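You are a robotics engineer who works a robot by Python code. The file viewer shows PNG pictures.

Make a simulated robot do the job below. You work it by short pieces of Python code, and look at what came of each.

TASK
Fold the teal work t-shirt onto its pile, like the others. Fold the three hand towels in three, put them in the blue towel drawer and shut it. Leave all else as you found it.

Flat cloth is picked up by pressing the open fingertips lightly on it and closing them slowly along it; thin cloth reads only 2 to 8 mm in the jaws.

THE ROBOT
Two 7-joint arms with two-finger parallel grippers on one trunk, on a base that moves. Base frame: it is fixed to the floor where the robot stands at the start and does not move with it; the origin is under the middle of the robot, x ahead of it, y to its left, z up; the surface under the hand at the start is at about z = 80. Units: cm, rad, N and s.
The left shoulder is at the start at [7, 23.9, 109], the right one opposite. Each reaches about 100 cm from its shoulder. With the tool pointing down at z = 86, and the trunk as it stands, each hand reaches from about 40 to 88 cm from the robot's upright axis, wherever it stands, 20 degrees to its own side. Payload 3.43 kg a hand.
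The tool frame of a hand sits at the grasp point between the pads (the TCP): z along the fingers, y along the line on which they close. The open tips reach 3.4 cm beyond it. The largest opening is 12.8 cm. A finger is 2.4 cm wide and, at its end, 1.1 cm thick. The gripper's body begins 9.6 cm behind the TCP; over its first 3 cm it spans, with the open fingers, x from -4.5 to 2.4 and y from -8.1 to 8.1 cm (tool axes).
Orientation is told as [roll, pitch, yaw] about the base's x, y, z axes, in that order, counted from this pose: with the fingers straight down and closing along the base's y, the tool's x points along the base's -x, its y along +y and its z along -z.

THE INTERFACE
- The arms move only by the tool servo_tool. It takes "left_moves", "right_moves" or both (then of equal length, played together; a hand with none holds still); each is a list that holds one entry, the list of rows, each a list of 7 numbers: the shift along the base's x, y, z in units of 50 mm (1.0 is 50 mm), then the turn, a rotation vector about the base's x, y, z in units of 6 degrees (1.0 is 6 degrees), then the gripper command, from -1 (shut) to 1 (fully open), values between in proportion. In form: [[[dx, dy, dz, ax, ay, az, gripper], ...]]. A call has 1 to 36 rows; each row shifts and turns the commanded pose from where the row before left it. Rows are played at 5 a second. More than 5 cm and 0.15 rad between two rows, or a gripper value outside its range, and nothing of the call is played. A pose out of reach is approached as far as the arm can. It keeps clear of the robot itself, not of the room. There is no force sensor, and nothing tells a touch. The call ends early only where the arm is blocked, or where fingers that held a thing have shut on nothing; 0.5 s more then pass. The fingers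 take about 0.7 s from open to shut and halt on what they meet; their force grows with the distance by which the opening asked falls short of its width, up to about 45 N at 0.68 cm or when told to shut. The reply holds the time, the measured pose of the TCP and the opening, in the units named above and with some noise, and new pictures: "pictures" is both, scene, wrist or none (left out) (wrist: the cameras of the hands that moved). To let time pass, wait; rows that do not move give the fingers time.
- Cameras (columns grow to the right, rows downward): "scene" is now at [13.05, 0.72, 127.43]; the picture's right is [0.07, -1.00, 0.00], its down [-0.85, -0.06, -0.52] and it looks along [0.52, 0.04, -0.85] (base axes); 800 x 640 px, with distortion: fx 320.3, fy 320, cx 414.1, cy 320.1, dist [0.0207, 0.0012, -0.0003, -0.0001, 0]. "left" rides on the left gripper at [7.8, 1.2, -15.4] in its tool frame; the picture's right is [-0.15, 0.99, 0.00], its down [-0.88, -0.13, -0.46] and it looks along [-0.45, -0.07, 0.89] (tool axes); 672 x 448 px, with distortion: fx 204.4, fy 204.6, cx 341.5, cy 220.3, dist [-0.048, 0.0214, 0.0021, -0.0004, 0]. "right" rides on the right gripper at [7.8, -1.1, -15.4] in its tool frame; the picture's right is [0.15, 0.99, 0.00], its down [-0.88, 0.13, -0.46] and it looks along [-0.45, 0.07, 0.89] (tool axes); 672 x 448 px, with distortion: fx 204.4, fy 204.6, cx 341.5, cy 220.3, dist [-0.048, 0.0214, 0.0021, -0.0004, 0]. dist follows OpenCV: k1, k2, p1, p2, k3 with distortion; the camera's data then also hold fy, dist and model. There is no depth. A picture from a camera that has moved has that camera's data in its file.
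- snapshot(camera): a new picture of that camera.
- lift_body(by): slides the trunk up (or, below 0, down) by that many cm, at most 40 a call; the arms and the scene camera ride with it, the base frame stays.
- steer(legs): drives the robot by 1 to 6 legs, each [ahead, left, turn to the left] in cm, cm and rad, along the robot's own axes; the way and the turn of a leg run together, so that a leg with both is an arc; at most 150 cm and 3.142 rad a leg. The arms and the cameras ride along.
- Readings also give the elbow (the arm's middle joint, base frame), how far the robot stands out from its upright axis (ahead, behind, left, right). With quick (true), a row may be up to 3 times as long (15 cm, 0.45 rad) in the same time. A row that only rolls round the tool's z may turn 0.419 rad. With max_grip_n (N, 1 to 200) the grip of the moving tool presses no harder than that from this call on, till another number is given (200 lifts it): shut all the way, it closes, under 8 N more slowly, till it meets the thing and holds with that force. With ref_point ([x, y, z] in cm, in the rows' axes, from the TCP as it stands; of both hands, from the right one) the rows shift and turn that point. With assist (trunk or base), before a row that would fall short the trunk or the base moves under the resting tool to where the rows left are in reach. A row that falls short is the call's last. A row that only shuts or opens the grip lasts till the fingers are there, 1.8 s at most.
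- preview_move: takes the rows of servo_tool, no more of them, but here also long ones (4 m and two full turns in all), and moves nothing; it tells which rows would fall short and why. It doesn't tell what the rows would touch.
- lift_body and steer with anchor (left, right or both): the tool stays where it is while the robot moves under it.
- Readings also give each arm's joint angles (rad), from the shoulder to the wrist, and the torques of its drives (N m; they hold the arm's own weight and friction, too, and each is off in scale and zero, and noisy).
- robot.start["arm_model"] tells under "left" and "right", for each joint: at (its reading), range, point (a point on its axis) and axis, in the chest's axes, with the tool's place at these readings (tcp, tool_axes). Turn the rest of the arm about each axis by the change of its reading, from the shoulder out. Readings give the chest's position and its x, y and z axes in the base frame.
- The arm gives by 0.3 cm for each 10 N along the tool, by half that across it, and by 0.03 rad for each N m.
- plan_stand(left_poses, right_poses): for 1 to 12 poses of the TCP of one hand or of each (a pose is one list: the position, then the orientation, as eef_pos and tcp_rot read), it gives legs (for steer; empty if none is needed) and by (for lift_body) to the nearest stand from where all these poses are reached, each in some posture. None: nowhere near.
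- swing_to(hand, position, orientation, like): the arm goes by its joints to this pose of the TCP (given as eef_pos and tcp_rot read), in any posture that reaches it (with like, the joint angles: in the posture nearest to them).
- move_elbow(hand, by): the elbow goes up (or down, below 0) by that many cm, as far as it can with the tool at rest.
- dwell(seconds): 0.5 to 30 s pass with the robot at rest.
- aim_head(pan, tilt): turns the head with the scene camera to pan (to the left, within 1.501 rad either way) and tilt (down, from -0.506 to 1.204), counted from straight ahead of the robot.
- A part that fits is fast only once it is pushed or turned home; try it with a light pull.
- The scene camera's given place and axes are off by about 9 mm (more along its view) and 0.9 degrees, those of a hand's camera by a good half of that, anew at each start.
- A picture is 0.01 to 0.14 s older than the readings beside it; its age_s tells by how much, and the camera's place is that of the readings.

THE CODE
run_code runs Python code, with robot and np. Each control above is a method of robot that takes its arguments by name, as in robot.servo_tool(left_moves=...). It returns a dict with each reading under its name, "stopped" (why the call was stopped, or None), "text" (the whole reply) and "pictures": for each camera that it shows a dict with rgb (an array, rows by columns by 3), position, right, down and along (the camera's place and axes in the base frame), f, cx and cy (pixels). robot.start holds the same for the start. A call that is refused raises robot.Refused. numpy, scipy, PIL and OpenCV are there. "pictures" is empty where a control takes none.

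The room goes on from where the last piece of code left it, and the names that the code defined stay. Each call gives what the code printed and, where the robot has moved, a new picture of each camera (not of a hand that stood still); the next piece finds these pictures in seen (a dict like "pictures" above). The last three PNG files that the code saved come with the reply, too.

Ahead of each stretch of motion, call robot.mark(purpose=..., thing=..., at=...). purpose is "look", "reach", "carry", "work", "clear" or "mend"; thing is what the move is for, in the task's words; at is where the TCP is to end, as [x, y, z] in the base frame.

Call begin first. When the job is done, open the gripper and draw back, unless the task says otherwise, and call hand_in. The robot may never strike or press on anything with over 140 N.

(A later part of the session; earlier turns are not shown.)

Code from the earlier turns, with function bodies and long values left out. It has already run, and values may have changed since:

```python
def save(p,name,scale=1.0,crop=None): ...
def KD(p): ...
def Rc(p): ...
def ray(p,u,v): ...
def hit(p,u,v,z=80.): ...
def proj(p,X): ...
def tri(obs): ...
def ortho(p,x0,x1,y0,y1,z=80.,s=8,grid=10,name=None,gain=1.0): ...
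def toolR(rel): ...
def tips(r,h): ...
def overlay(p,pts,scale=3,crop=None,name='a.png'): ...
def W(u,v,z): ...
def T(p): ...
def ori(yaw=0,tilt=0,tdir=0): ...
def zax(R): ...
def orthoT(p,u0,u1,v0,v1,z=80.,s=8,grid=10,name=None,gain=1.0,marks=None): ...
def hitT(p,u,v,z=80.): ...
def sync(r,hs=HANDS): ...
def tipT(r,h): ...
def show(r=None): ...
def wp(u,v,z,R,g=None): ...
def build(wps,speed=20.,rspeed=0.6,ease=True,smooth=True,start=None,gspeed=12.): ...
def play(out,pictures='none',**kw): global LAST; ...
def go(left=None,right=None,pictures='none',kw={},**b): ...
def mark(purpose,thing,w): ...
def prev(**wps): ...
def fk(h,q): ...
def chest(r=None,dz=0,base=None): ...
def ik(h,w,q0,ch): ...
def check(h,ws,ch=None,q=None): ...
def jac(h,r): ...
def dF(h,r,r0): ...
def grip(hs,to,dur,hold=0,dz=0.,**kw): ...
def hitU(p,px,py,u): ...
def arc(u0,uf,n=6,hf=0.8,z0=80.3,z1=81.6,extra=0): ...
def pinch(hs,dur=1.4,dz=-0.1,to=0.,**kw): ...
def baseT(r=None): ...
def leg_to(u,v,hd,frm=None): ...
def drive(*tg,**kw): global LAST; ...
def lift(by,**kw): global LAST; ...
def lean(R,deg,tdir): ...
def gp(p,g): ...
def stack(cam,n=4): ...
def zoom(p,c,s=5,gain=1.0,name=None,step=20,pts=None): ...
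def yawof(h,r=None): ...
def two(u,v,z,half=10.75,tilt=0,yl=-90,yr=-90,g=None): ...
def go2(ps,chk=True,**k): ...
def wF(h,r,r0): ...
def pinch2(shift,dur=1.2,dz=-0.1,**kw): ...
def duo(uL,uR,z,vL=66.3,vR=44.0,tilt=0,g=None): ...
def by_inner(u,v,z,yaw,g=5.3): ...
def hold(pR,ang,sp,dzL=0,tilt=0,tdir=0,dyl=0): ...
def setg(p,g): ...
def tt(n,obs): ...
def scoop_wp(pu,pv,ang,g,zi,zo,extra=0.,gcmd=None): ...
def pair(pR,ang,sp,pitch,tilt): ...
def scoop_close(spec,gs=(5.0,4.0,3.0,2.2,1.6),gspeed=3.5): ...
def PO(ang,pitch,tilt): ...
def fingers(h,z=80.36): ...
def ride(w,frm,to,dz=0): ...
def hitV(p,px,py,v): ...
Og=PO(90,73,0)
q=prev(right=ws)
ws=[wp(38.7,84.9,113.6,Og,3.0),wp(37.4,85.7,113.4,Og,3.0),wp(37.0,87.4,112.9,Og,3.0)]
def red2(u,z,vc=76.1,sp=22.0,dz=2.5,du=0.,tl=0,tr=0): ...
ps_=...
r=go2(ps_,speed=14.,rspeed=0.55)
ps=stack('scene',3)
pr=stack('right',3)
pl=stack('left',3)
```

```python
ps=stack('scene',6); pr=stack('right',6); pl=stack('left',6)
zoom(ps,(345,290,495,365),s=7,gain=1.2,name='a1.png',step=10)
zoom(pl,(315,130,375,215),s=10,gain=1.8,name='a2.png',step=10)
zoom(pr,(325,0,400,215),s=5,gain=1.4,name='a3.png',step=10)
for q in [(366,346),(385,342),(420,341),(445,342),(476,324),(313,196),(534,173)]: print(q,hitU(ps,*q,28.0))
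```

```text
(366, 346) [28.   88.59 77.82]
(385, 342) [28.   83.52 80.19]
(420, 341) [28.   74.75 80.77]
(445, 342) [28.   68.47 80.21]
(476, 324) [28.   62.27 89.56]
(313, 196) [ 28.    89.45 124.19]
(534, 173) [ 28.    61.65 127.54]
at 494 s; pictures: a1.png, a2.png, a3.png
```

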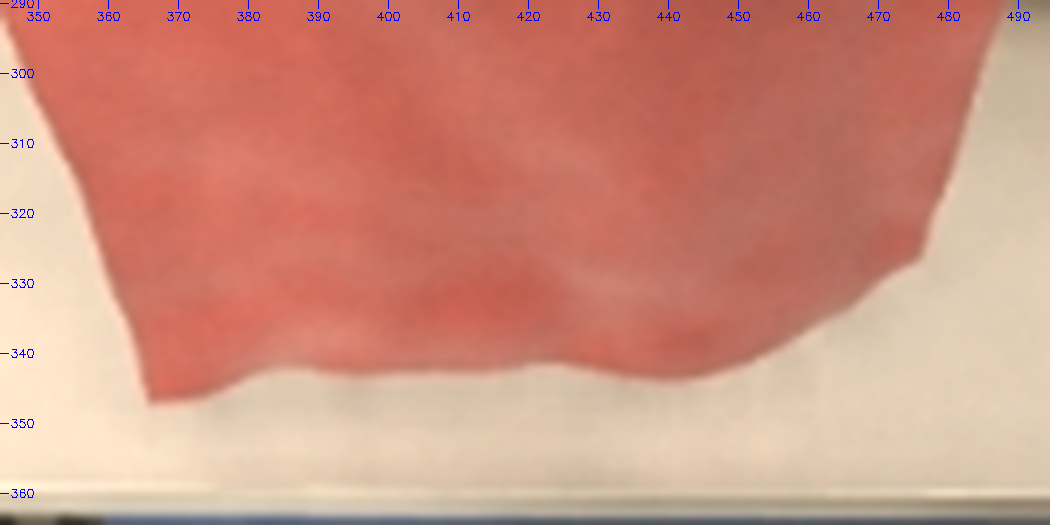

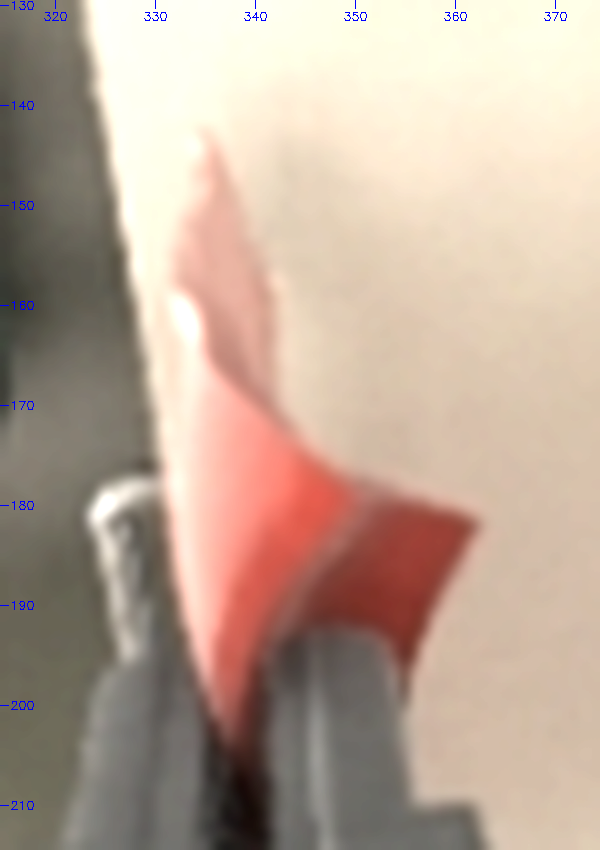

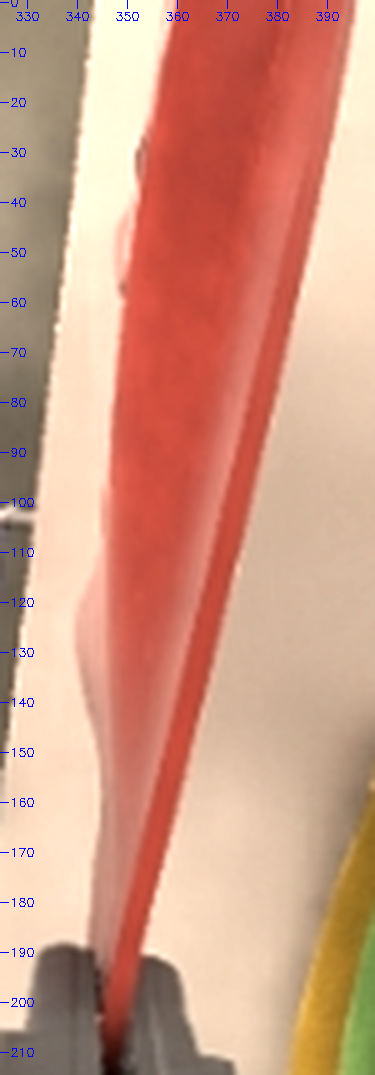

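```python
def red2(u,z,vc=76.3,sp=22.2,dz=1.9,du=0.,tl=0,tr=0): return wp(u,vc+sp/2,z,ori(-90,tl)), wp(u+du,vc-sp/2,z+dz,ori(-90,tr))
ps_=[red2(21.5,121.3),red2(19.8,119.0),red2(22.5,117.5),red2(30.5,116.6),red2(36.5,110.8),red2(42.3,104.5)]
mark('work','red hand towel',ps_[-1][1])
r=go2(ps_,speed=[11.,6.,6.,10.,12.,12.])
show()
ps=stack('scene',4); pr=stack('right',4); pl=stack('left',4)
zoom(ps,(320,180,520,380),s=5,gain=1.2,name='a1.png')
orthoT(pl,18,52,54,98,z=80.4,s=22,grid=5,name='a2.png',gain=1.6)
orthoT(pr,18,52,54,98,z=80.4,s=22,grid=5,name='a3.png',gain=1.3)
```

```text
t 498.6 stopped None base [-11.63, 77.98, -0.111] chest z 134.62
  left tip [ 42.2   87.46 104.57] err [-0.08  0.11  0.07] gap 0.44 q [1.737, 0.469, -1.892, 1.698, 1.693, -1.299, -0.387] elb [ 26.34 116.76 140.2 ]
  right tip [ 42.27  65.59 106.49] err [0.01 0.38 0.09] gap 0.37 q [1.955, 0.368, -2.178, 1.691, -1.236, 1.093, -0.44] elb [ 25.86  39.37 148.2 ]
at 499 s; pictures: scene, right, left, a1.png, a2.png, a3.png
```

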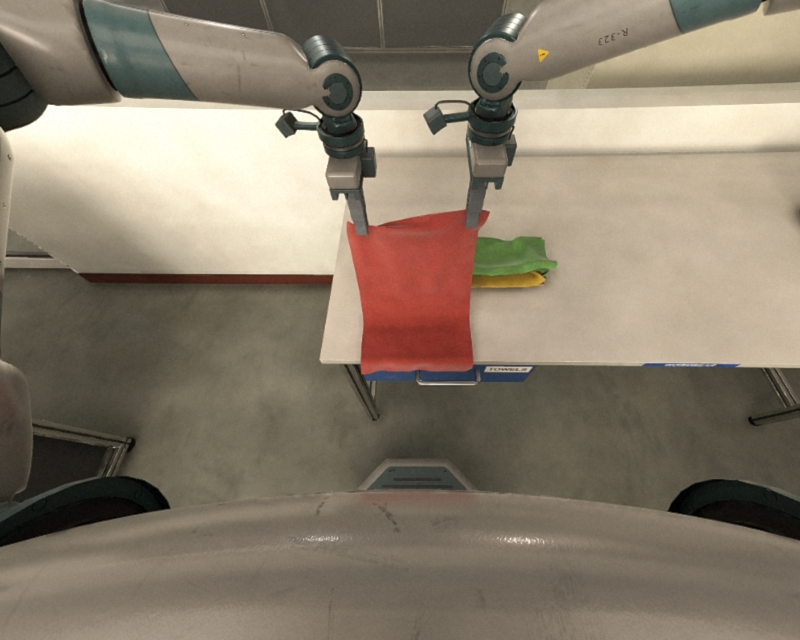

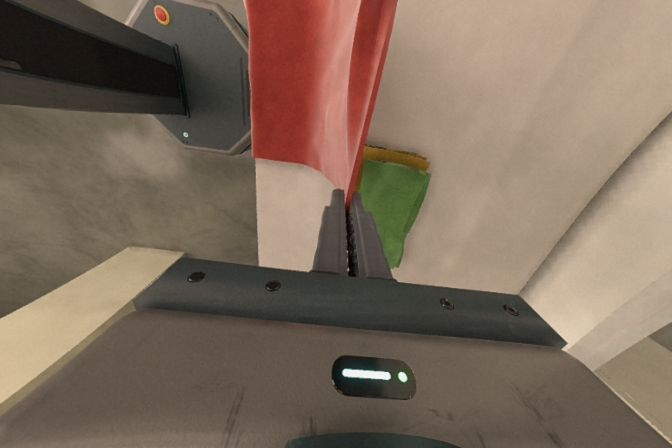

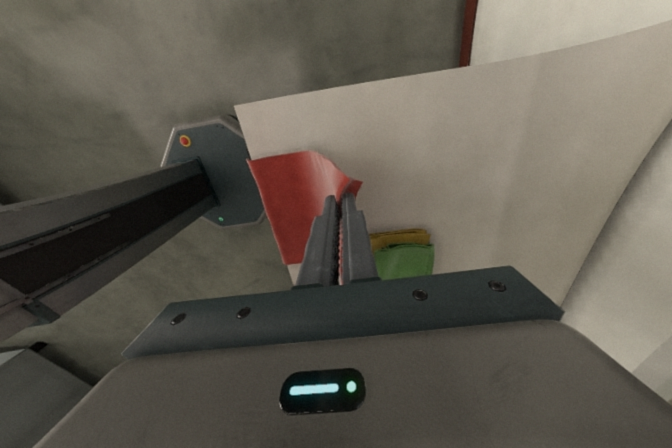

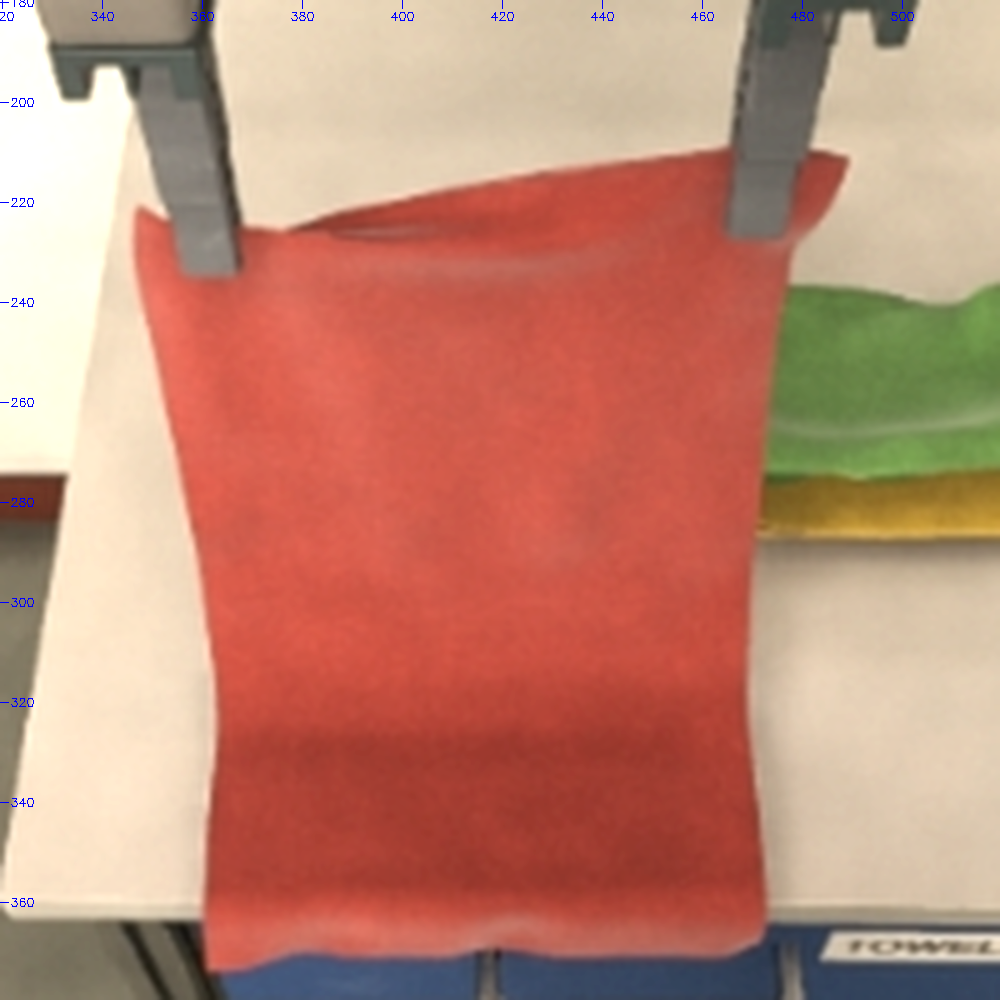

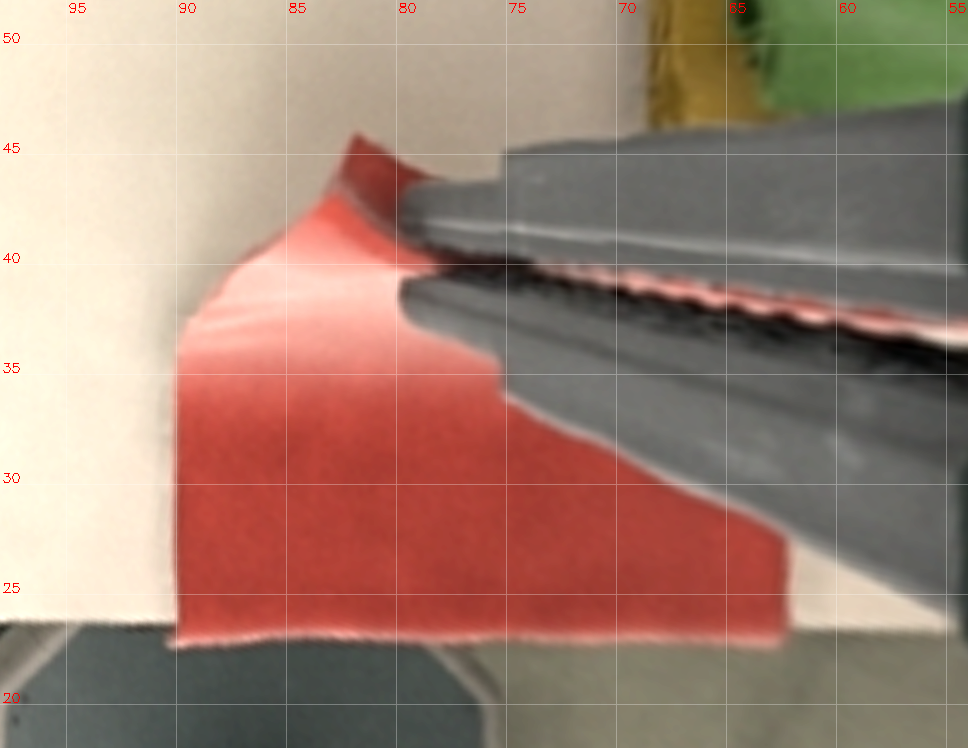

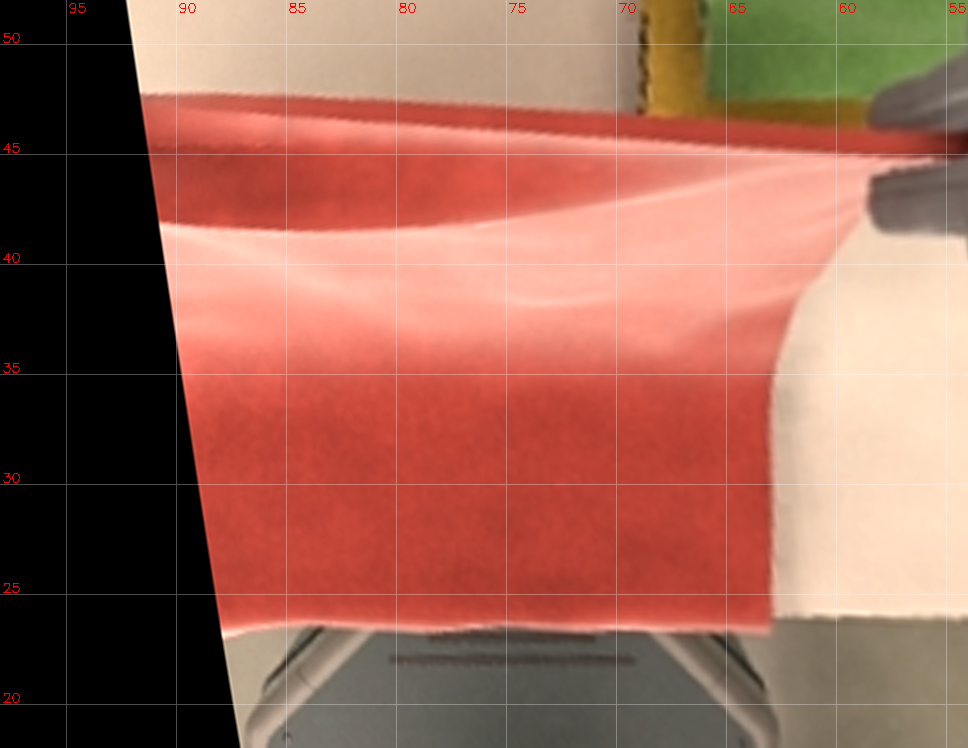

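```python
ps_=[red2(49.0,104.6,vc=76.1),red2(42.8,104.2,vc=76.1)]
r=go2(ps_,speed=9.)
show()
ps=stack('scene',4); pr=stack('right',4); pl=stack('left',4)
zoom(ps,(320,180,520,380),s=5,gain=1.2,name='a1.png')
orthoT(pl,18,52,54,98,z=80.4,s=22,grid=5,name='a2.png',gain=1.6)
orthoT(pr,18,52,54,98,z=80.4,s=22,grid=5,name='a3.png',gain=1.3)
```

```text
t 501.9 stopped None base [-11.62, 77.98, -0.111] chest z 134.59
  left tip [ 42.75  87.19 104.22] err [-0.04  0.03  0.02] gap 0.44 q [1.724, 0.461, -1.885, 1.674, 1.688, -1.304, -0.396] elb [ 26.58 116.38 139.7 ]
  right tip [ 42.86  65.32 106.12] err [0.09 0.31 0.02] gap 0.37 q [1.948, 0.368, -2.183, 1.674, -1.236, 1.089, -0.456] elb [ 25.96  39.38 147.9 ]
at 502 s; pictures: scene, right, left, a1.png, a2.png, a3.png
```

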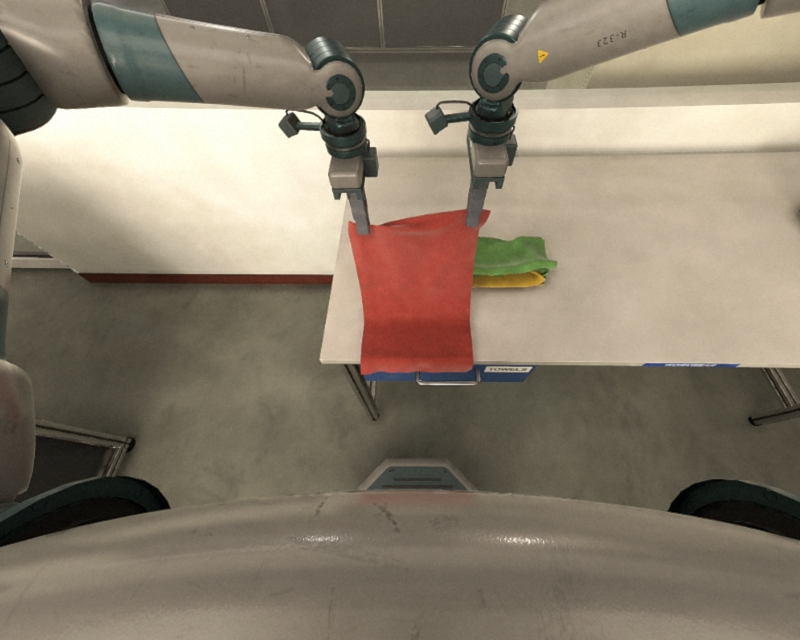

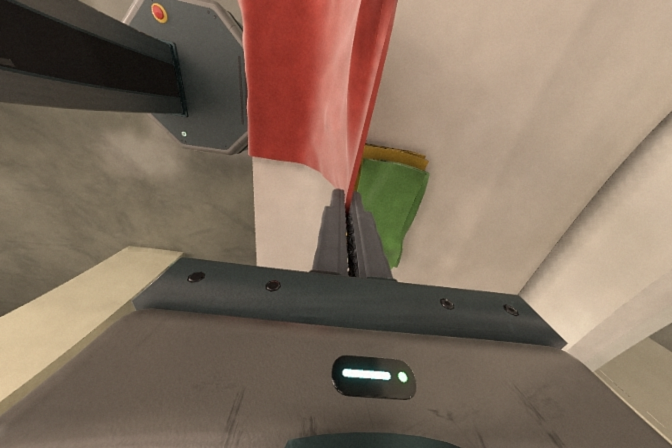

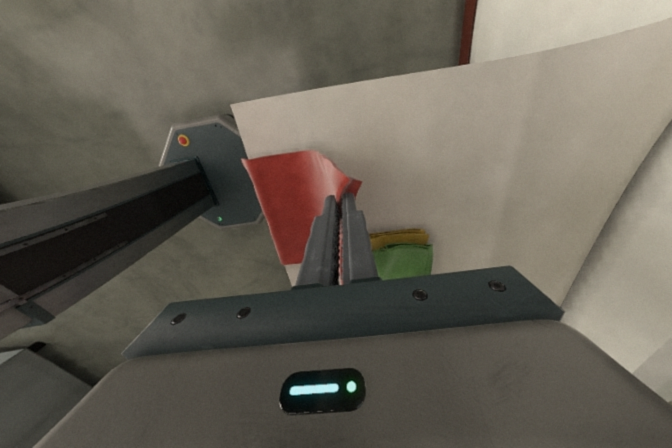

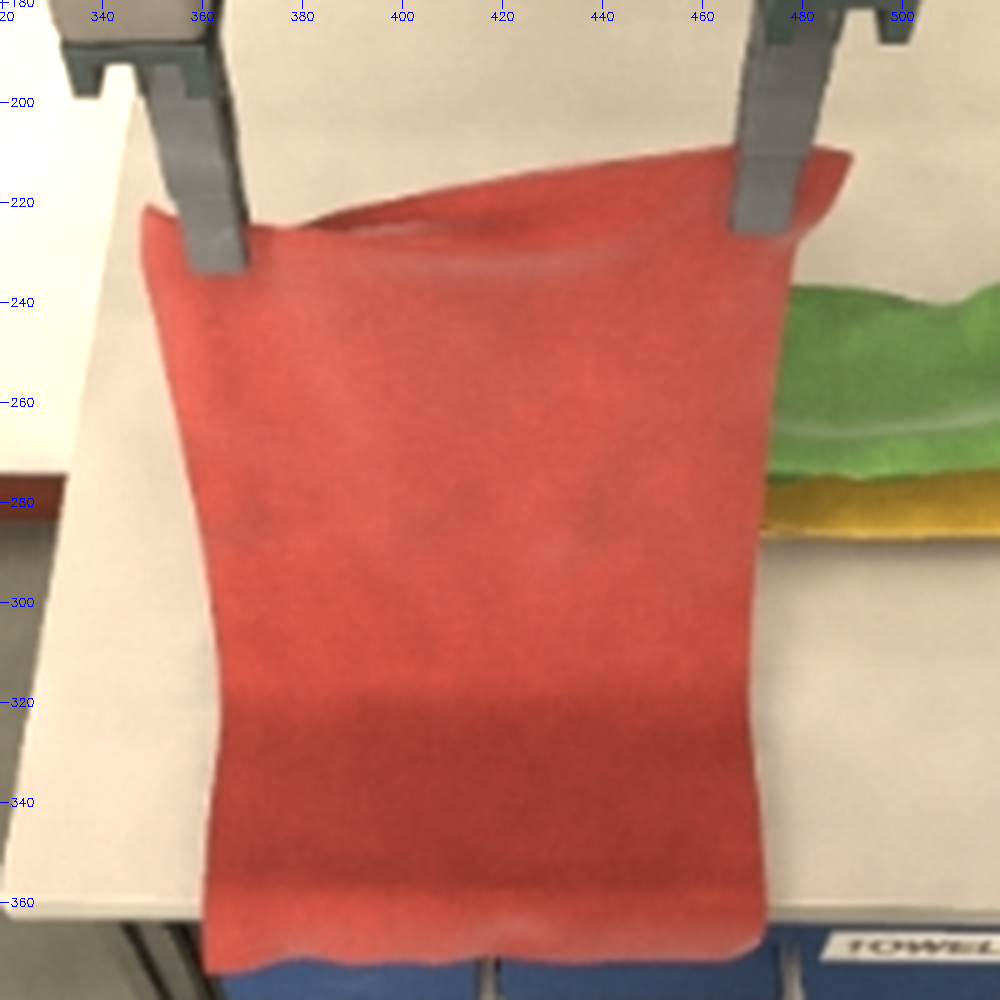

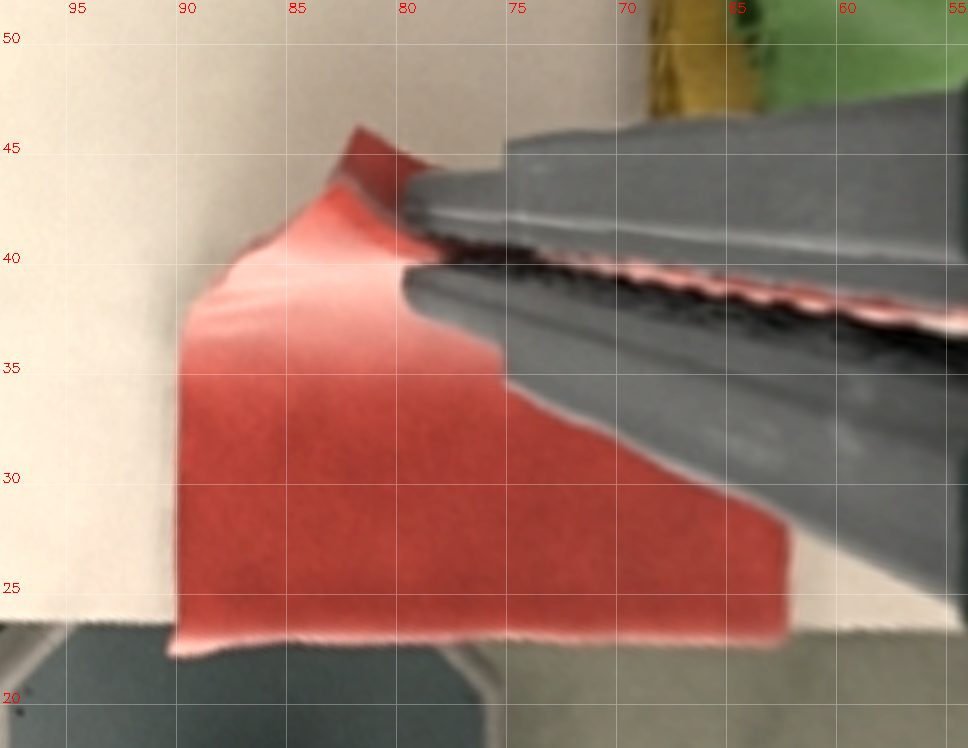

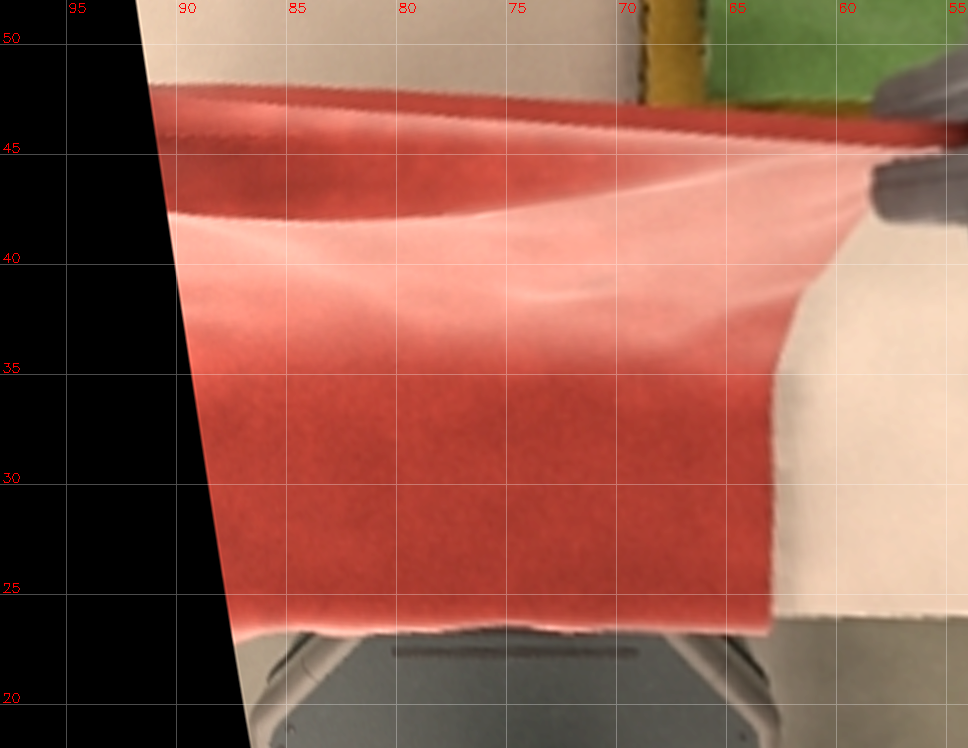

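```python
ps_=[red2(39.5,111.5,vc=76.1),red2(35.6,116.4,vc=76.1)]
mark('mend','red hand towel',ps_[-1][1])
r=go2(ps_,speed=10.)
show()
ps=stack('scene',4); pr=stack('right',4); pl=stack('left',4)
zoom(ps,(320,180,520,380),s=5,gain=1.2,name='a1.png')
orthoT(pl,18,52,54,98,z=80.4,s=22,grid=5,name='a2.png',gain=1.6)
orthoT(pr,18,52,54,98,z=80.4,s=22,grid=5,name='a3.png',gain=1.3)
```

```text
t 504.9 stopped None base [-11.63, 77.98, -0.111] chest z 134.58
  left tip [ 35.57  87.27 116.36] err [-0.01  0.12 -0.04] gap 0.44 q [1.929, 0.532, -1.803, 1.904, 1.848, -1.419, -0.258] elb [ 23.47 119.17 147.4 ]
  right tip [ 35.61  65.33 118.32] err [0.03 0.32 0.02] gap 0.37 q [2.176, 0.447, -2.096, 1.888, -1.105, 1.21, -0.36] elb [ 20.86  36.32 156.  ]
at 507 s; pictures: scene, right, left, a1.png, a2.png, a3.png
```

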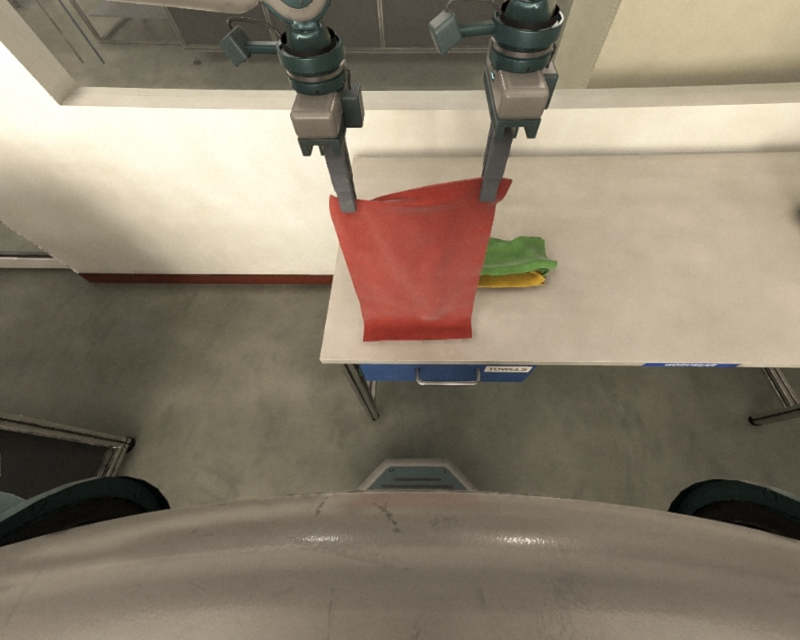

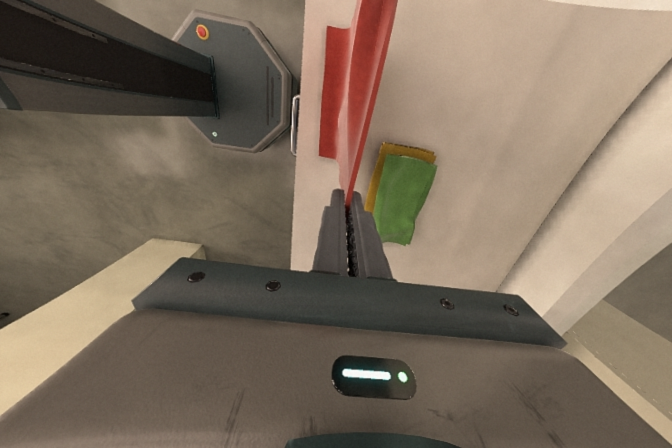

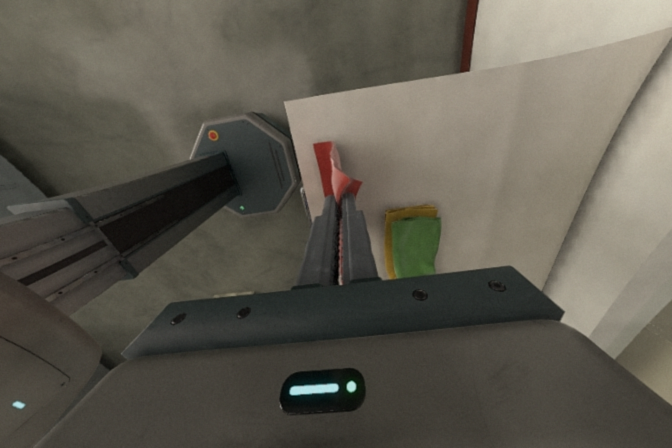

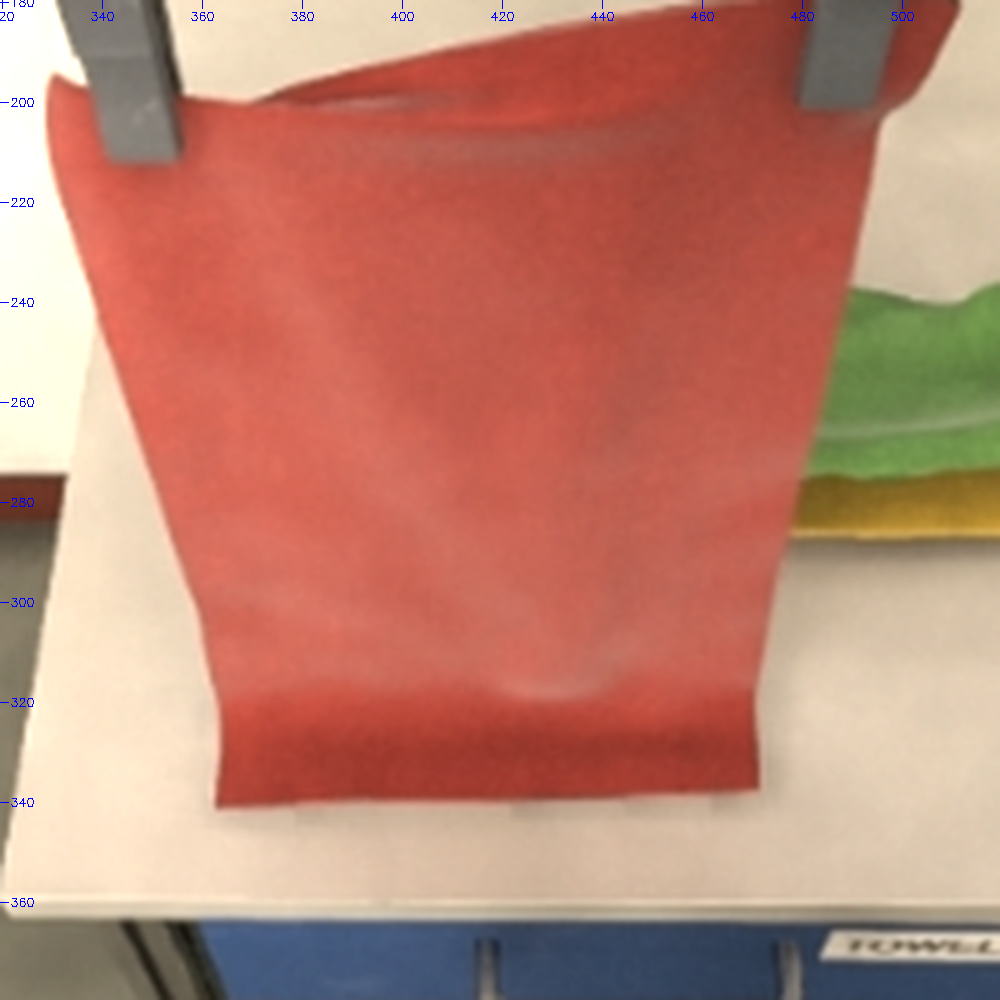

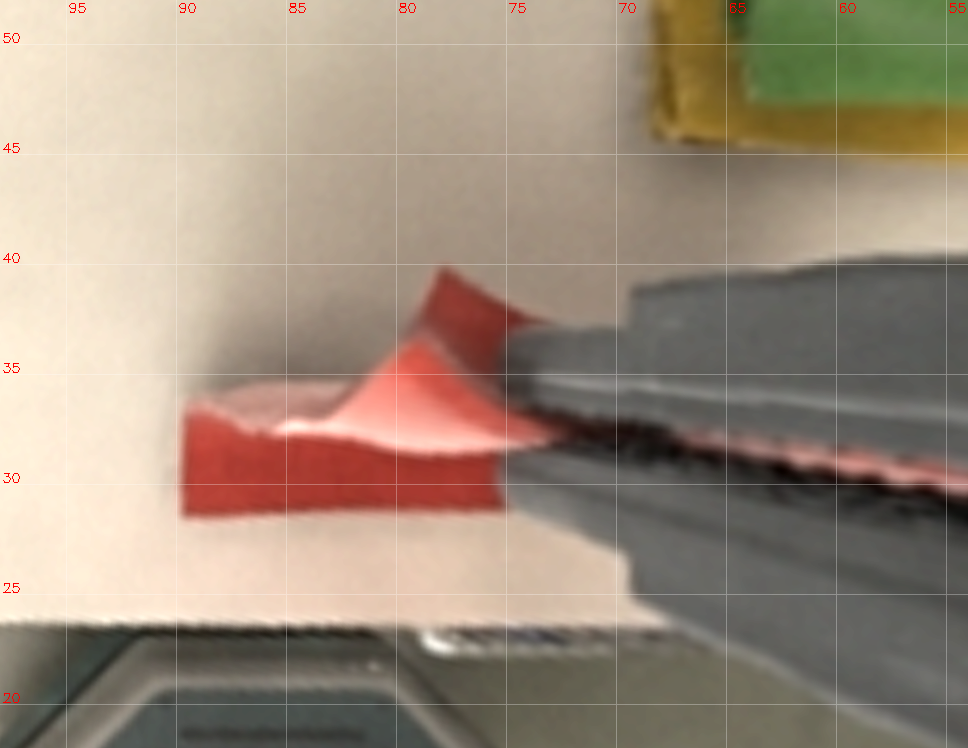

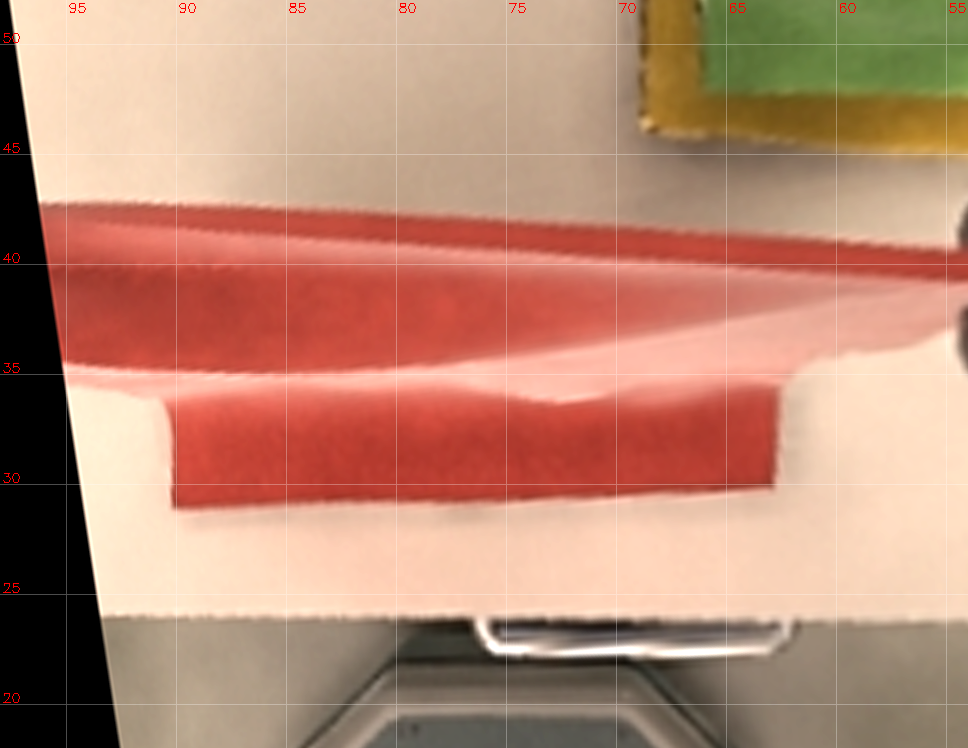

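```python
ps_=[red2(40.0,111.9,vc=76.1),red2(44.2,107.2,vc=76.1,dz=1.9)]
mark('work','red hand towel',red2(28.6,91.5,vc=76.1)[1])
r=go2(ps_,speed=12.)
pl=stack('left',2); pr=stack('right',2)
orthoT(pl,18,52,54,98,z=80.4,s=18,grid=5,name='a0.png',gain=1.6)
ps_=[red2(40.0,105.0,vc=76.1),red2(36.0,100.9,vc=76.1),red2(32.0,96.9,vc=76.1),red2(28.4,92.6,vc=76.1)]
r=go2(ps_,speed=10.)
show()
ps=stack('scene',4); pr=stack('right',4); pl=stack('left',4)
zoom(ps,(320,230,520,380),s=5,gain=1.2,name='a1.png')
orthoT(pl,18,52,54,98,z=80.8,s=22,grid=5,name='a2.png',gain=1.6)
orthoT(pr,18,52,54,98,z=80.8,s=22,grid=5,name='a3.png',gain=1.3)
```

```text
t 512.9 stopped None base [-11.63, 77.98, -0.111] chest z 134.37
  left tip [28.39 87.23 92.67] err [0.   0.07 0.07] gap 0.44 q [1.59, 0.506, -2.033, 2.08, 1.349, -1.159, 0.044] elb [ 26.07 118.34 133.7 ]
  right tip [28.47 65.32 94.59] err [0.09 0.31 0.09] gap 0.35 q [1.773, 0.421, -2.218, 2.098, -1.705, 0.991, 0.086] elb [ 26.9   37.17 140.6 ]
at 513 s; pictures: scene, right, left, a1.png, a2.png, a3.png
```

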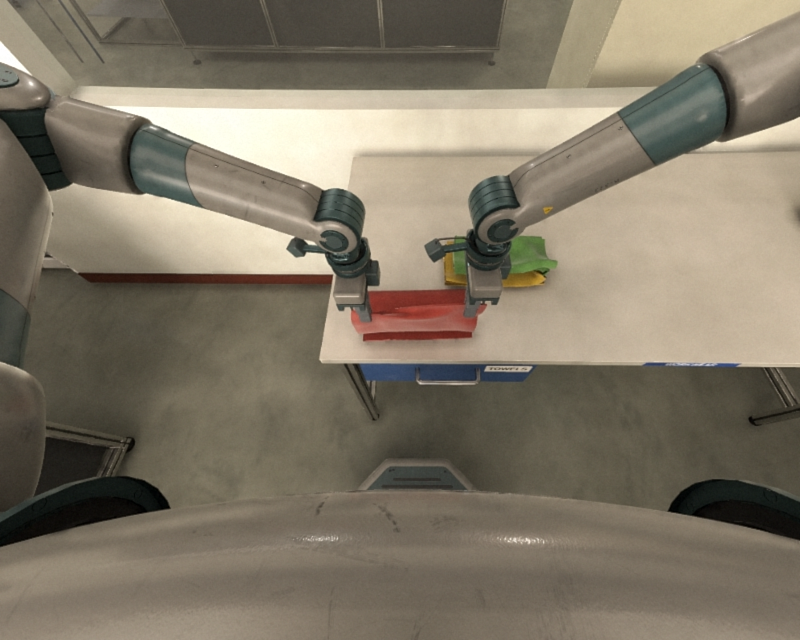

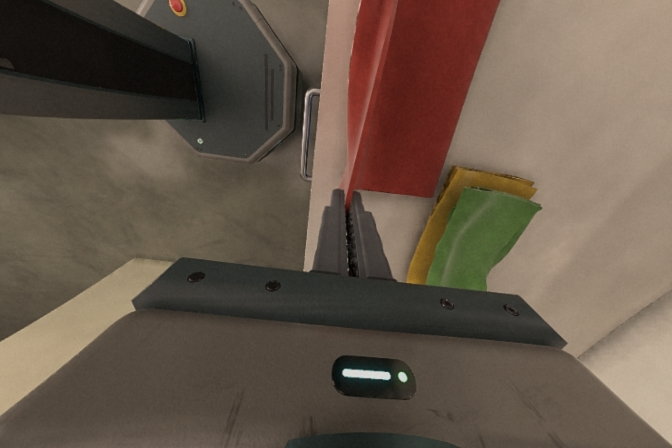

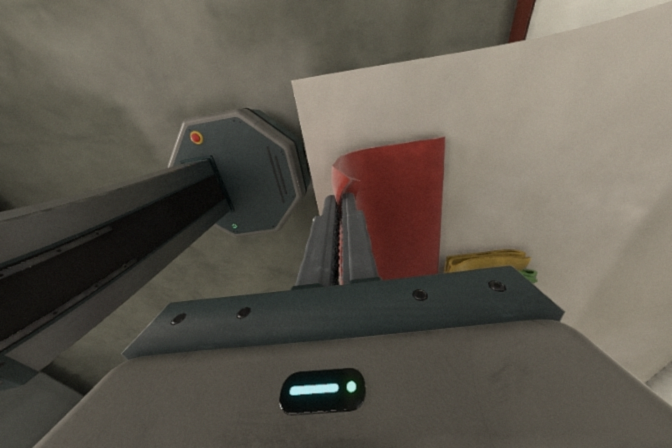

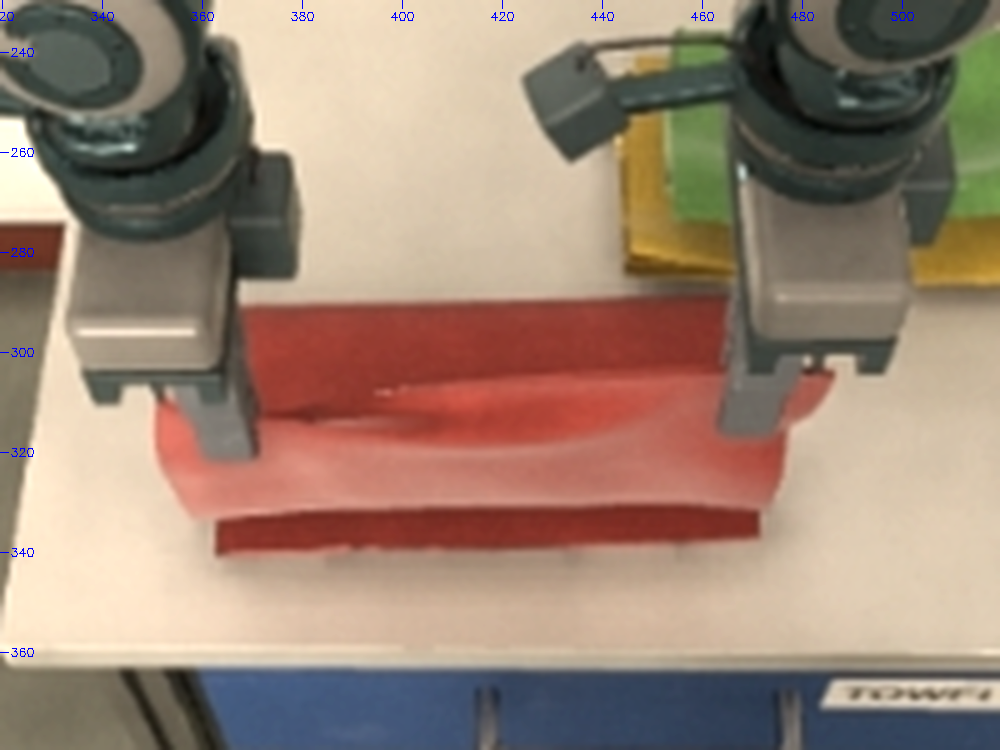

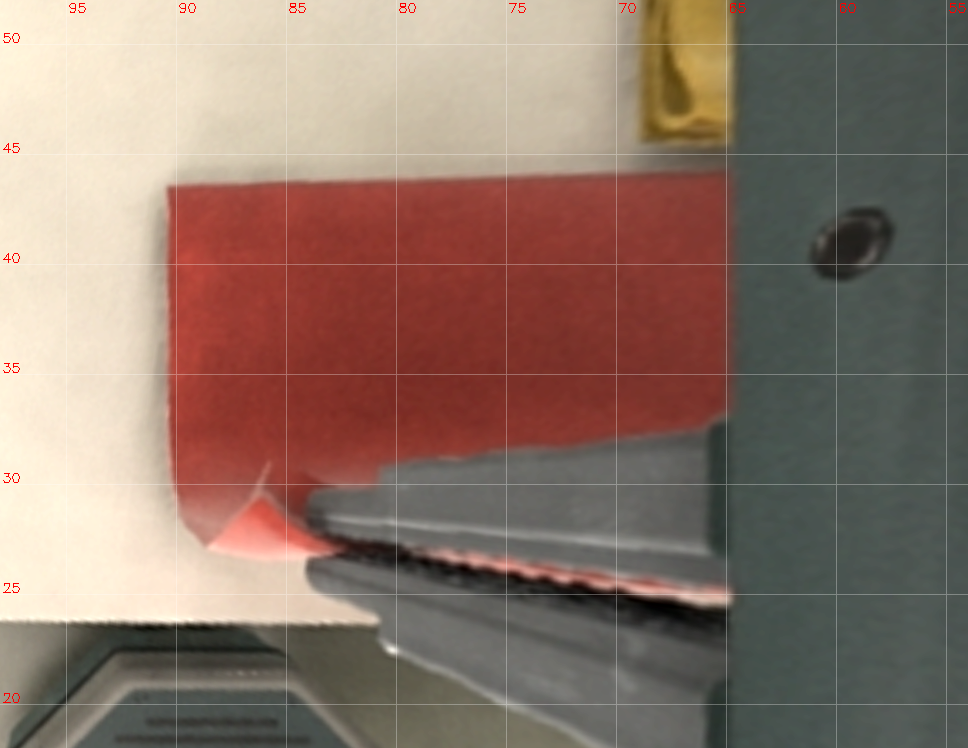

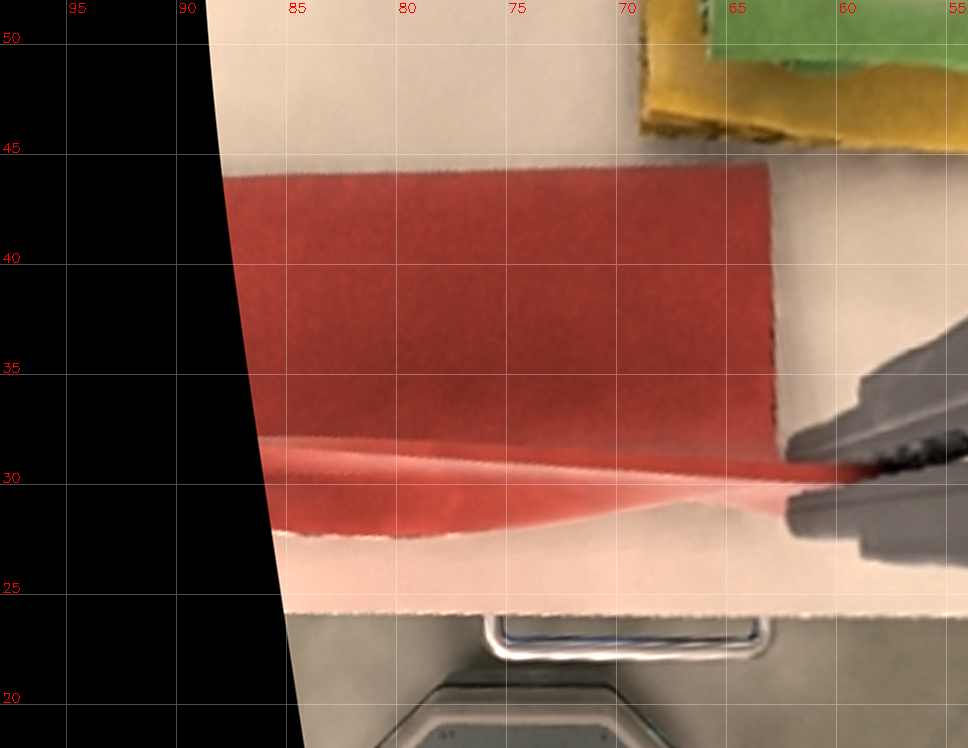

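```python
vL,vR=87.2,65.0
def LR(uL,zL,uR,zR,tl=0,tr=0,gL=None,gR=None): return wp(uL,vL,zL,lean(ori(-90),tl,180),gL), wp(uR,vR,zR,lean(ori(-90),tr,180),gR)
ps_=[LR(28.5,91.5,29.3,93.2),LR(32,89.5,33.3,90.8,0,4),LR(35.5,86.8,37.3,87.5,0,12),LR(38.5,84.0,41.0,84.4,0,21),LR(38.0,81.6,41.0,82.7,0,25)]
mark('work','red hand towel',ps_[-1][1])
r=go2(ps_,speed=[6.,9.,9.,9.,6.])
show()
ps=stack('scene',4); pr=stack('right',4); pl=stack('left',4)
zoom(ps,(320,230,520,380),s=5,gain=1.2,name='a1.png')
zoom(pl,(220,130,440,300),s=4,gain=1.8,name='a2.png')
zoom(pr,(180,0,480,280),s=3,gain=1.4,name='a3.png')
```

```text
t 516.1 stopped None base [-11.63, 77.98, -0.111] chest z 134.63
  left tip [38.01 87.16 81.68] err [0.01 0.   0.08] gap 0.44 q [1.407, 0.405, -2.053, 1.62, 1.365, -1.028, -0.262] elb [ 26.91 114.31 126.6 ]
  right tip [40.97 65.42 82.84] err [0.02 0.41 0.14] gap 0.35 q [1.358, 0.187, -2.03, 0.942, -1.141, 1.372, -0.911] elb [ 28.55  47.2  124.2 ]
at 516 s; pictures: scene, right, left, a1.png, a2.png, a3.png
```

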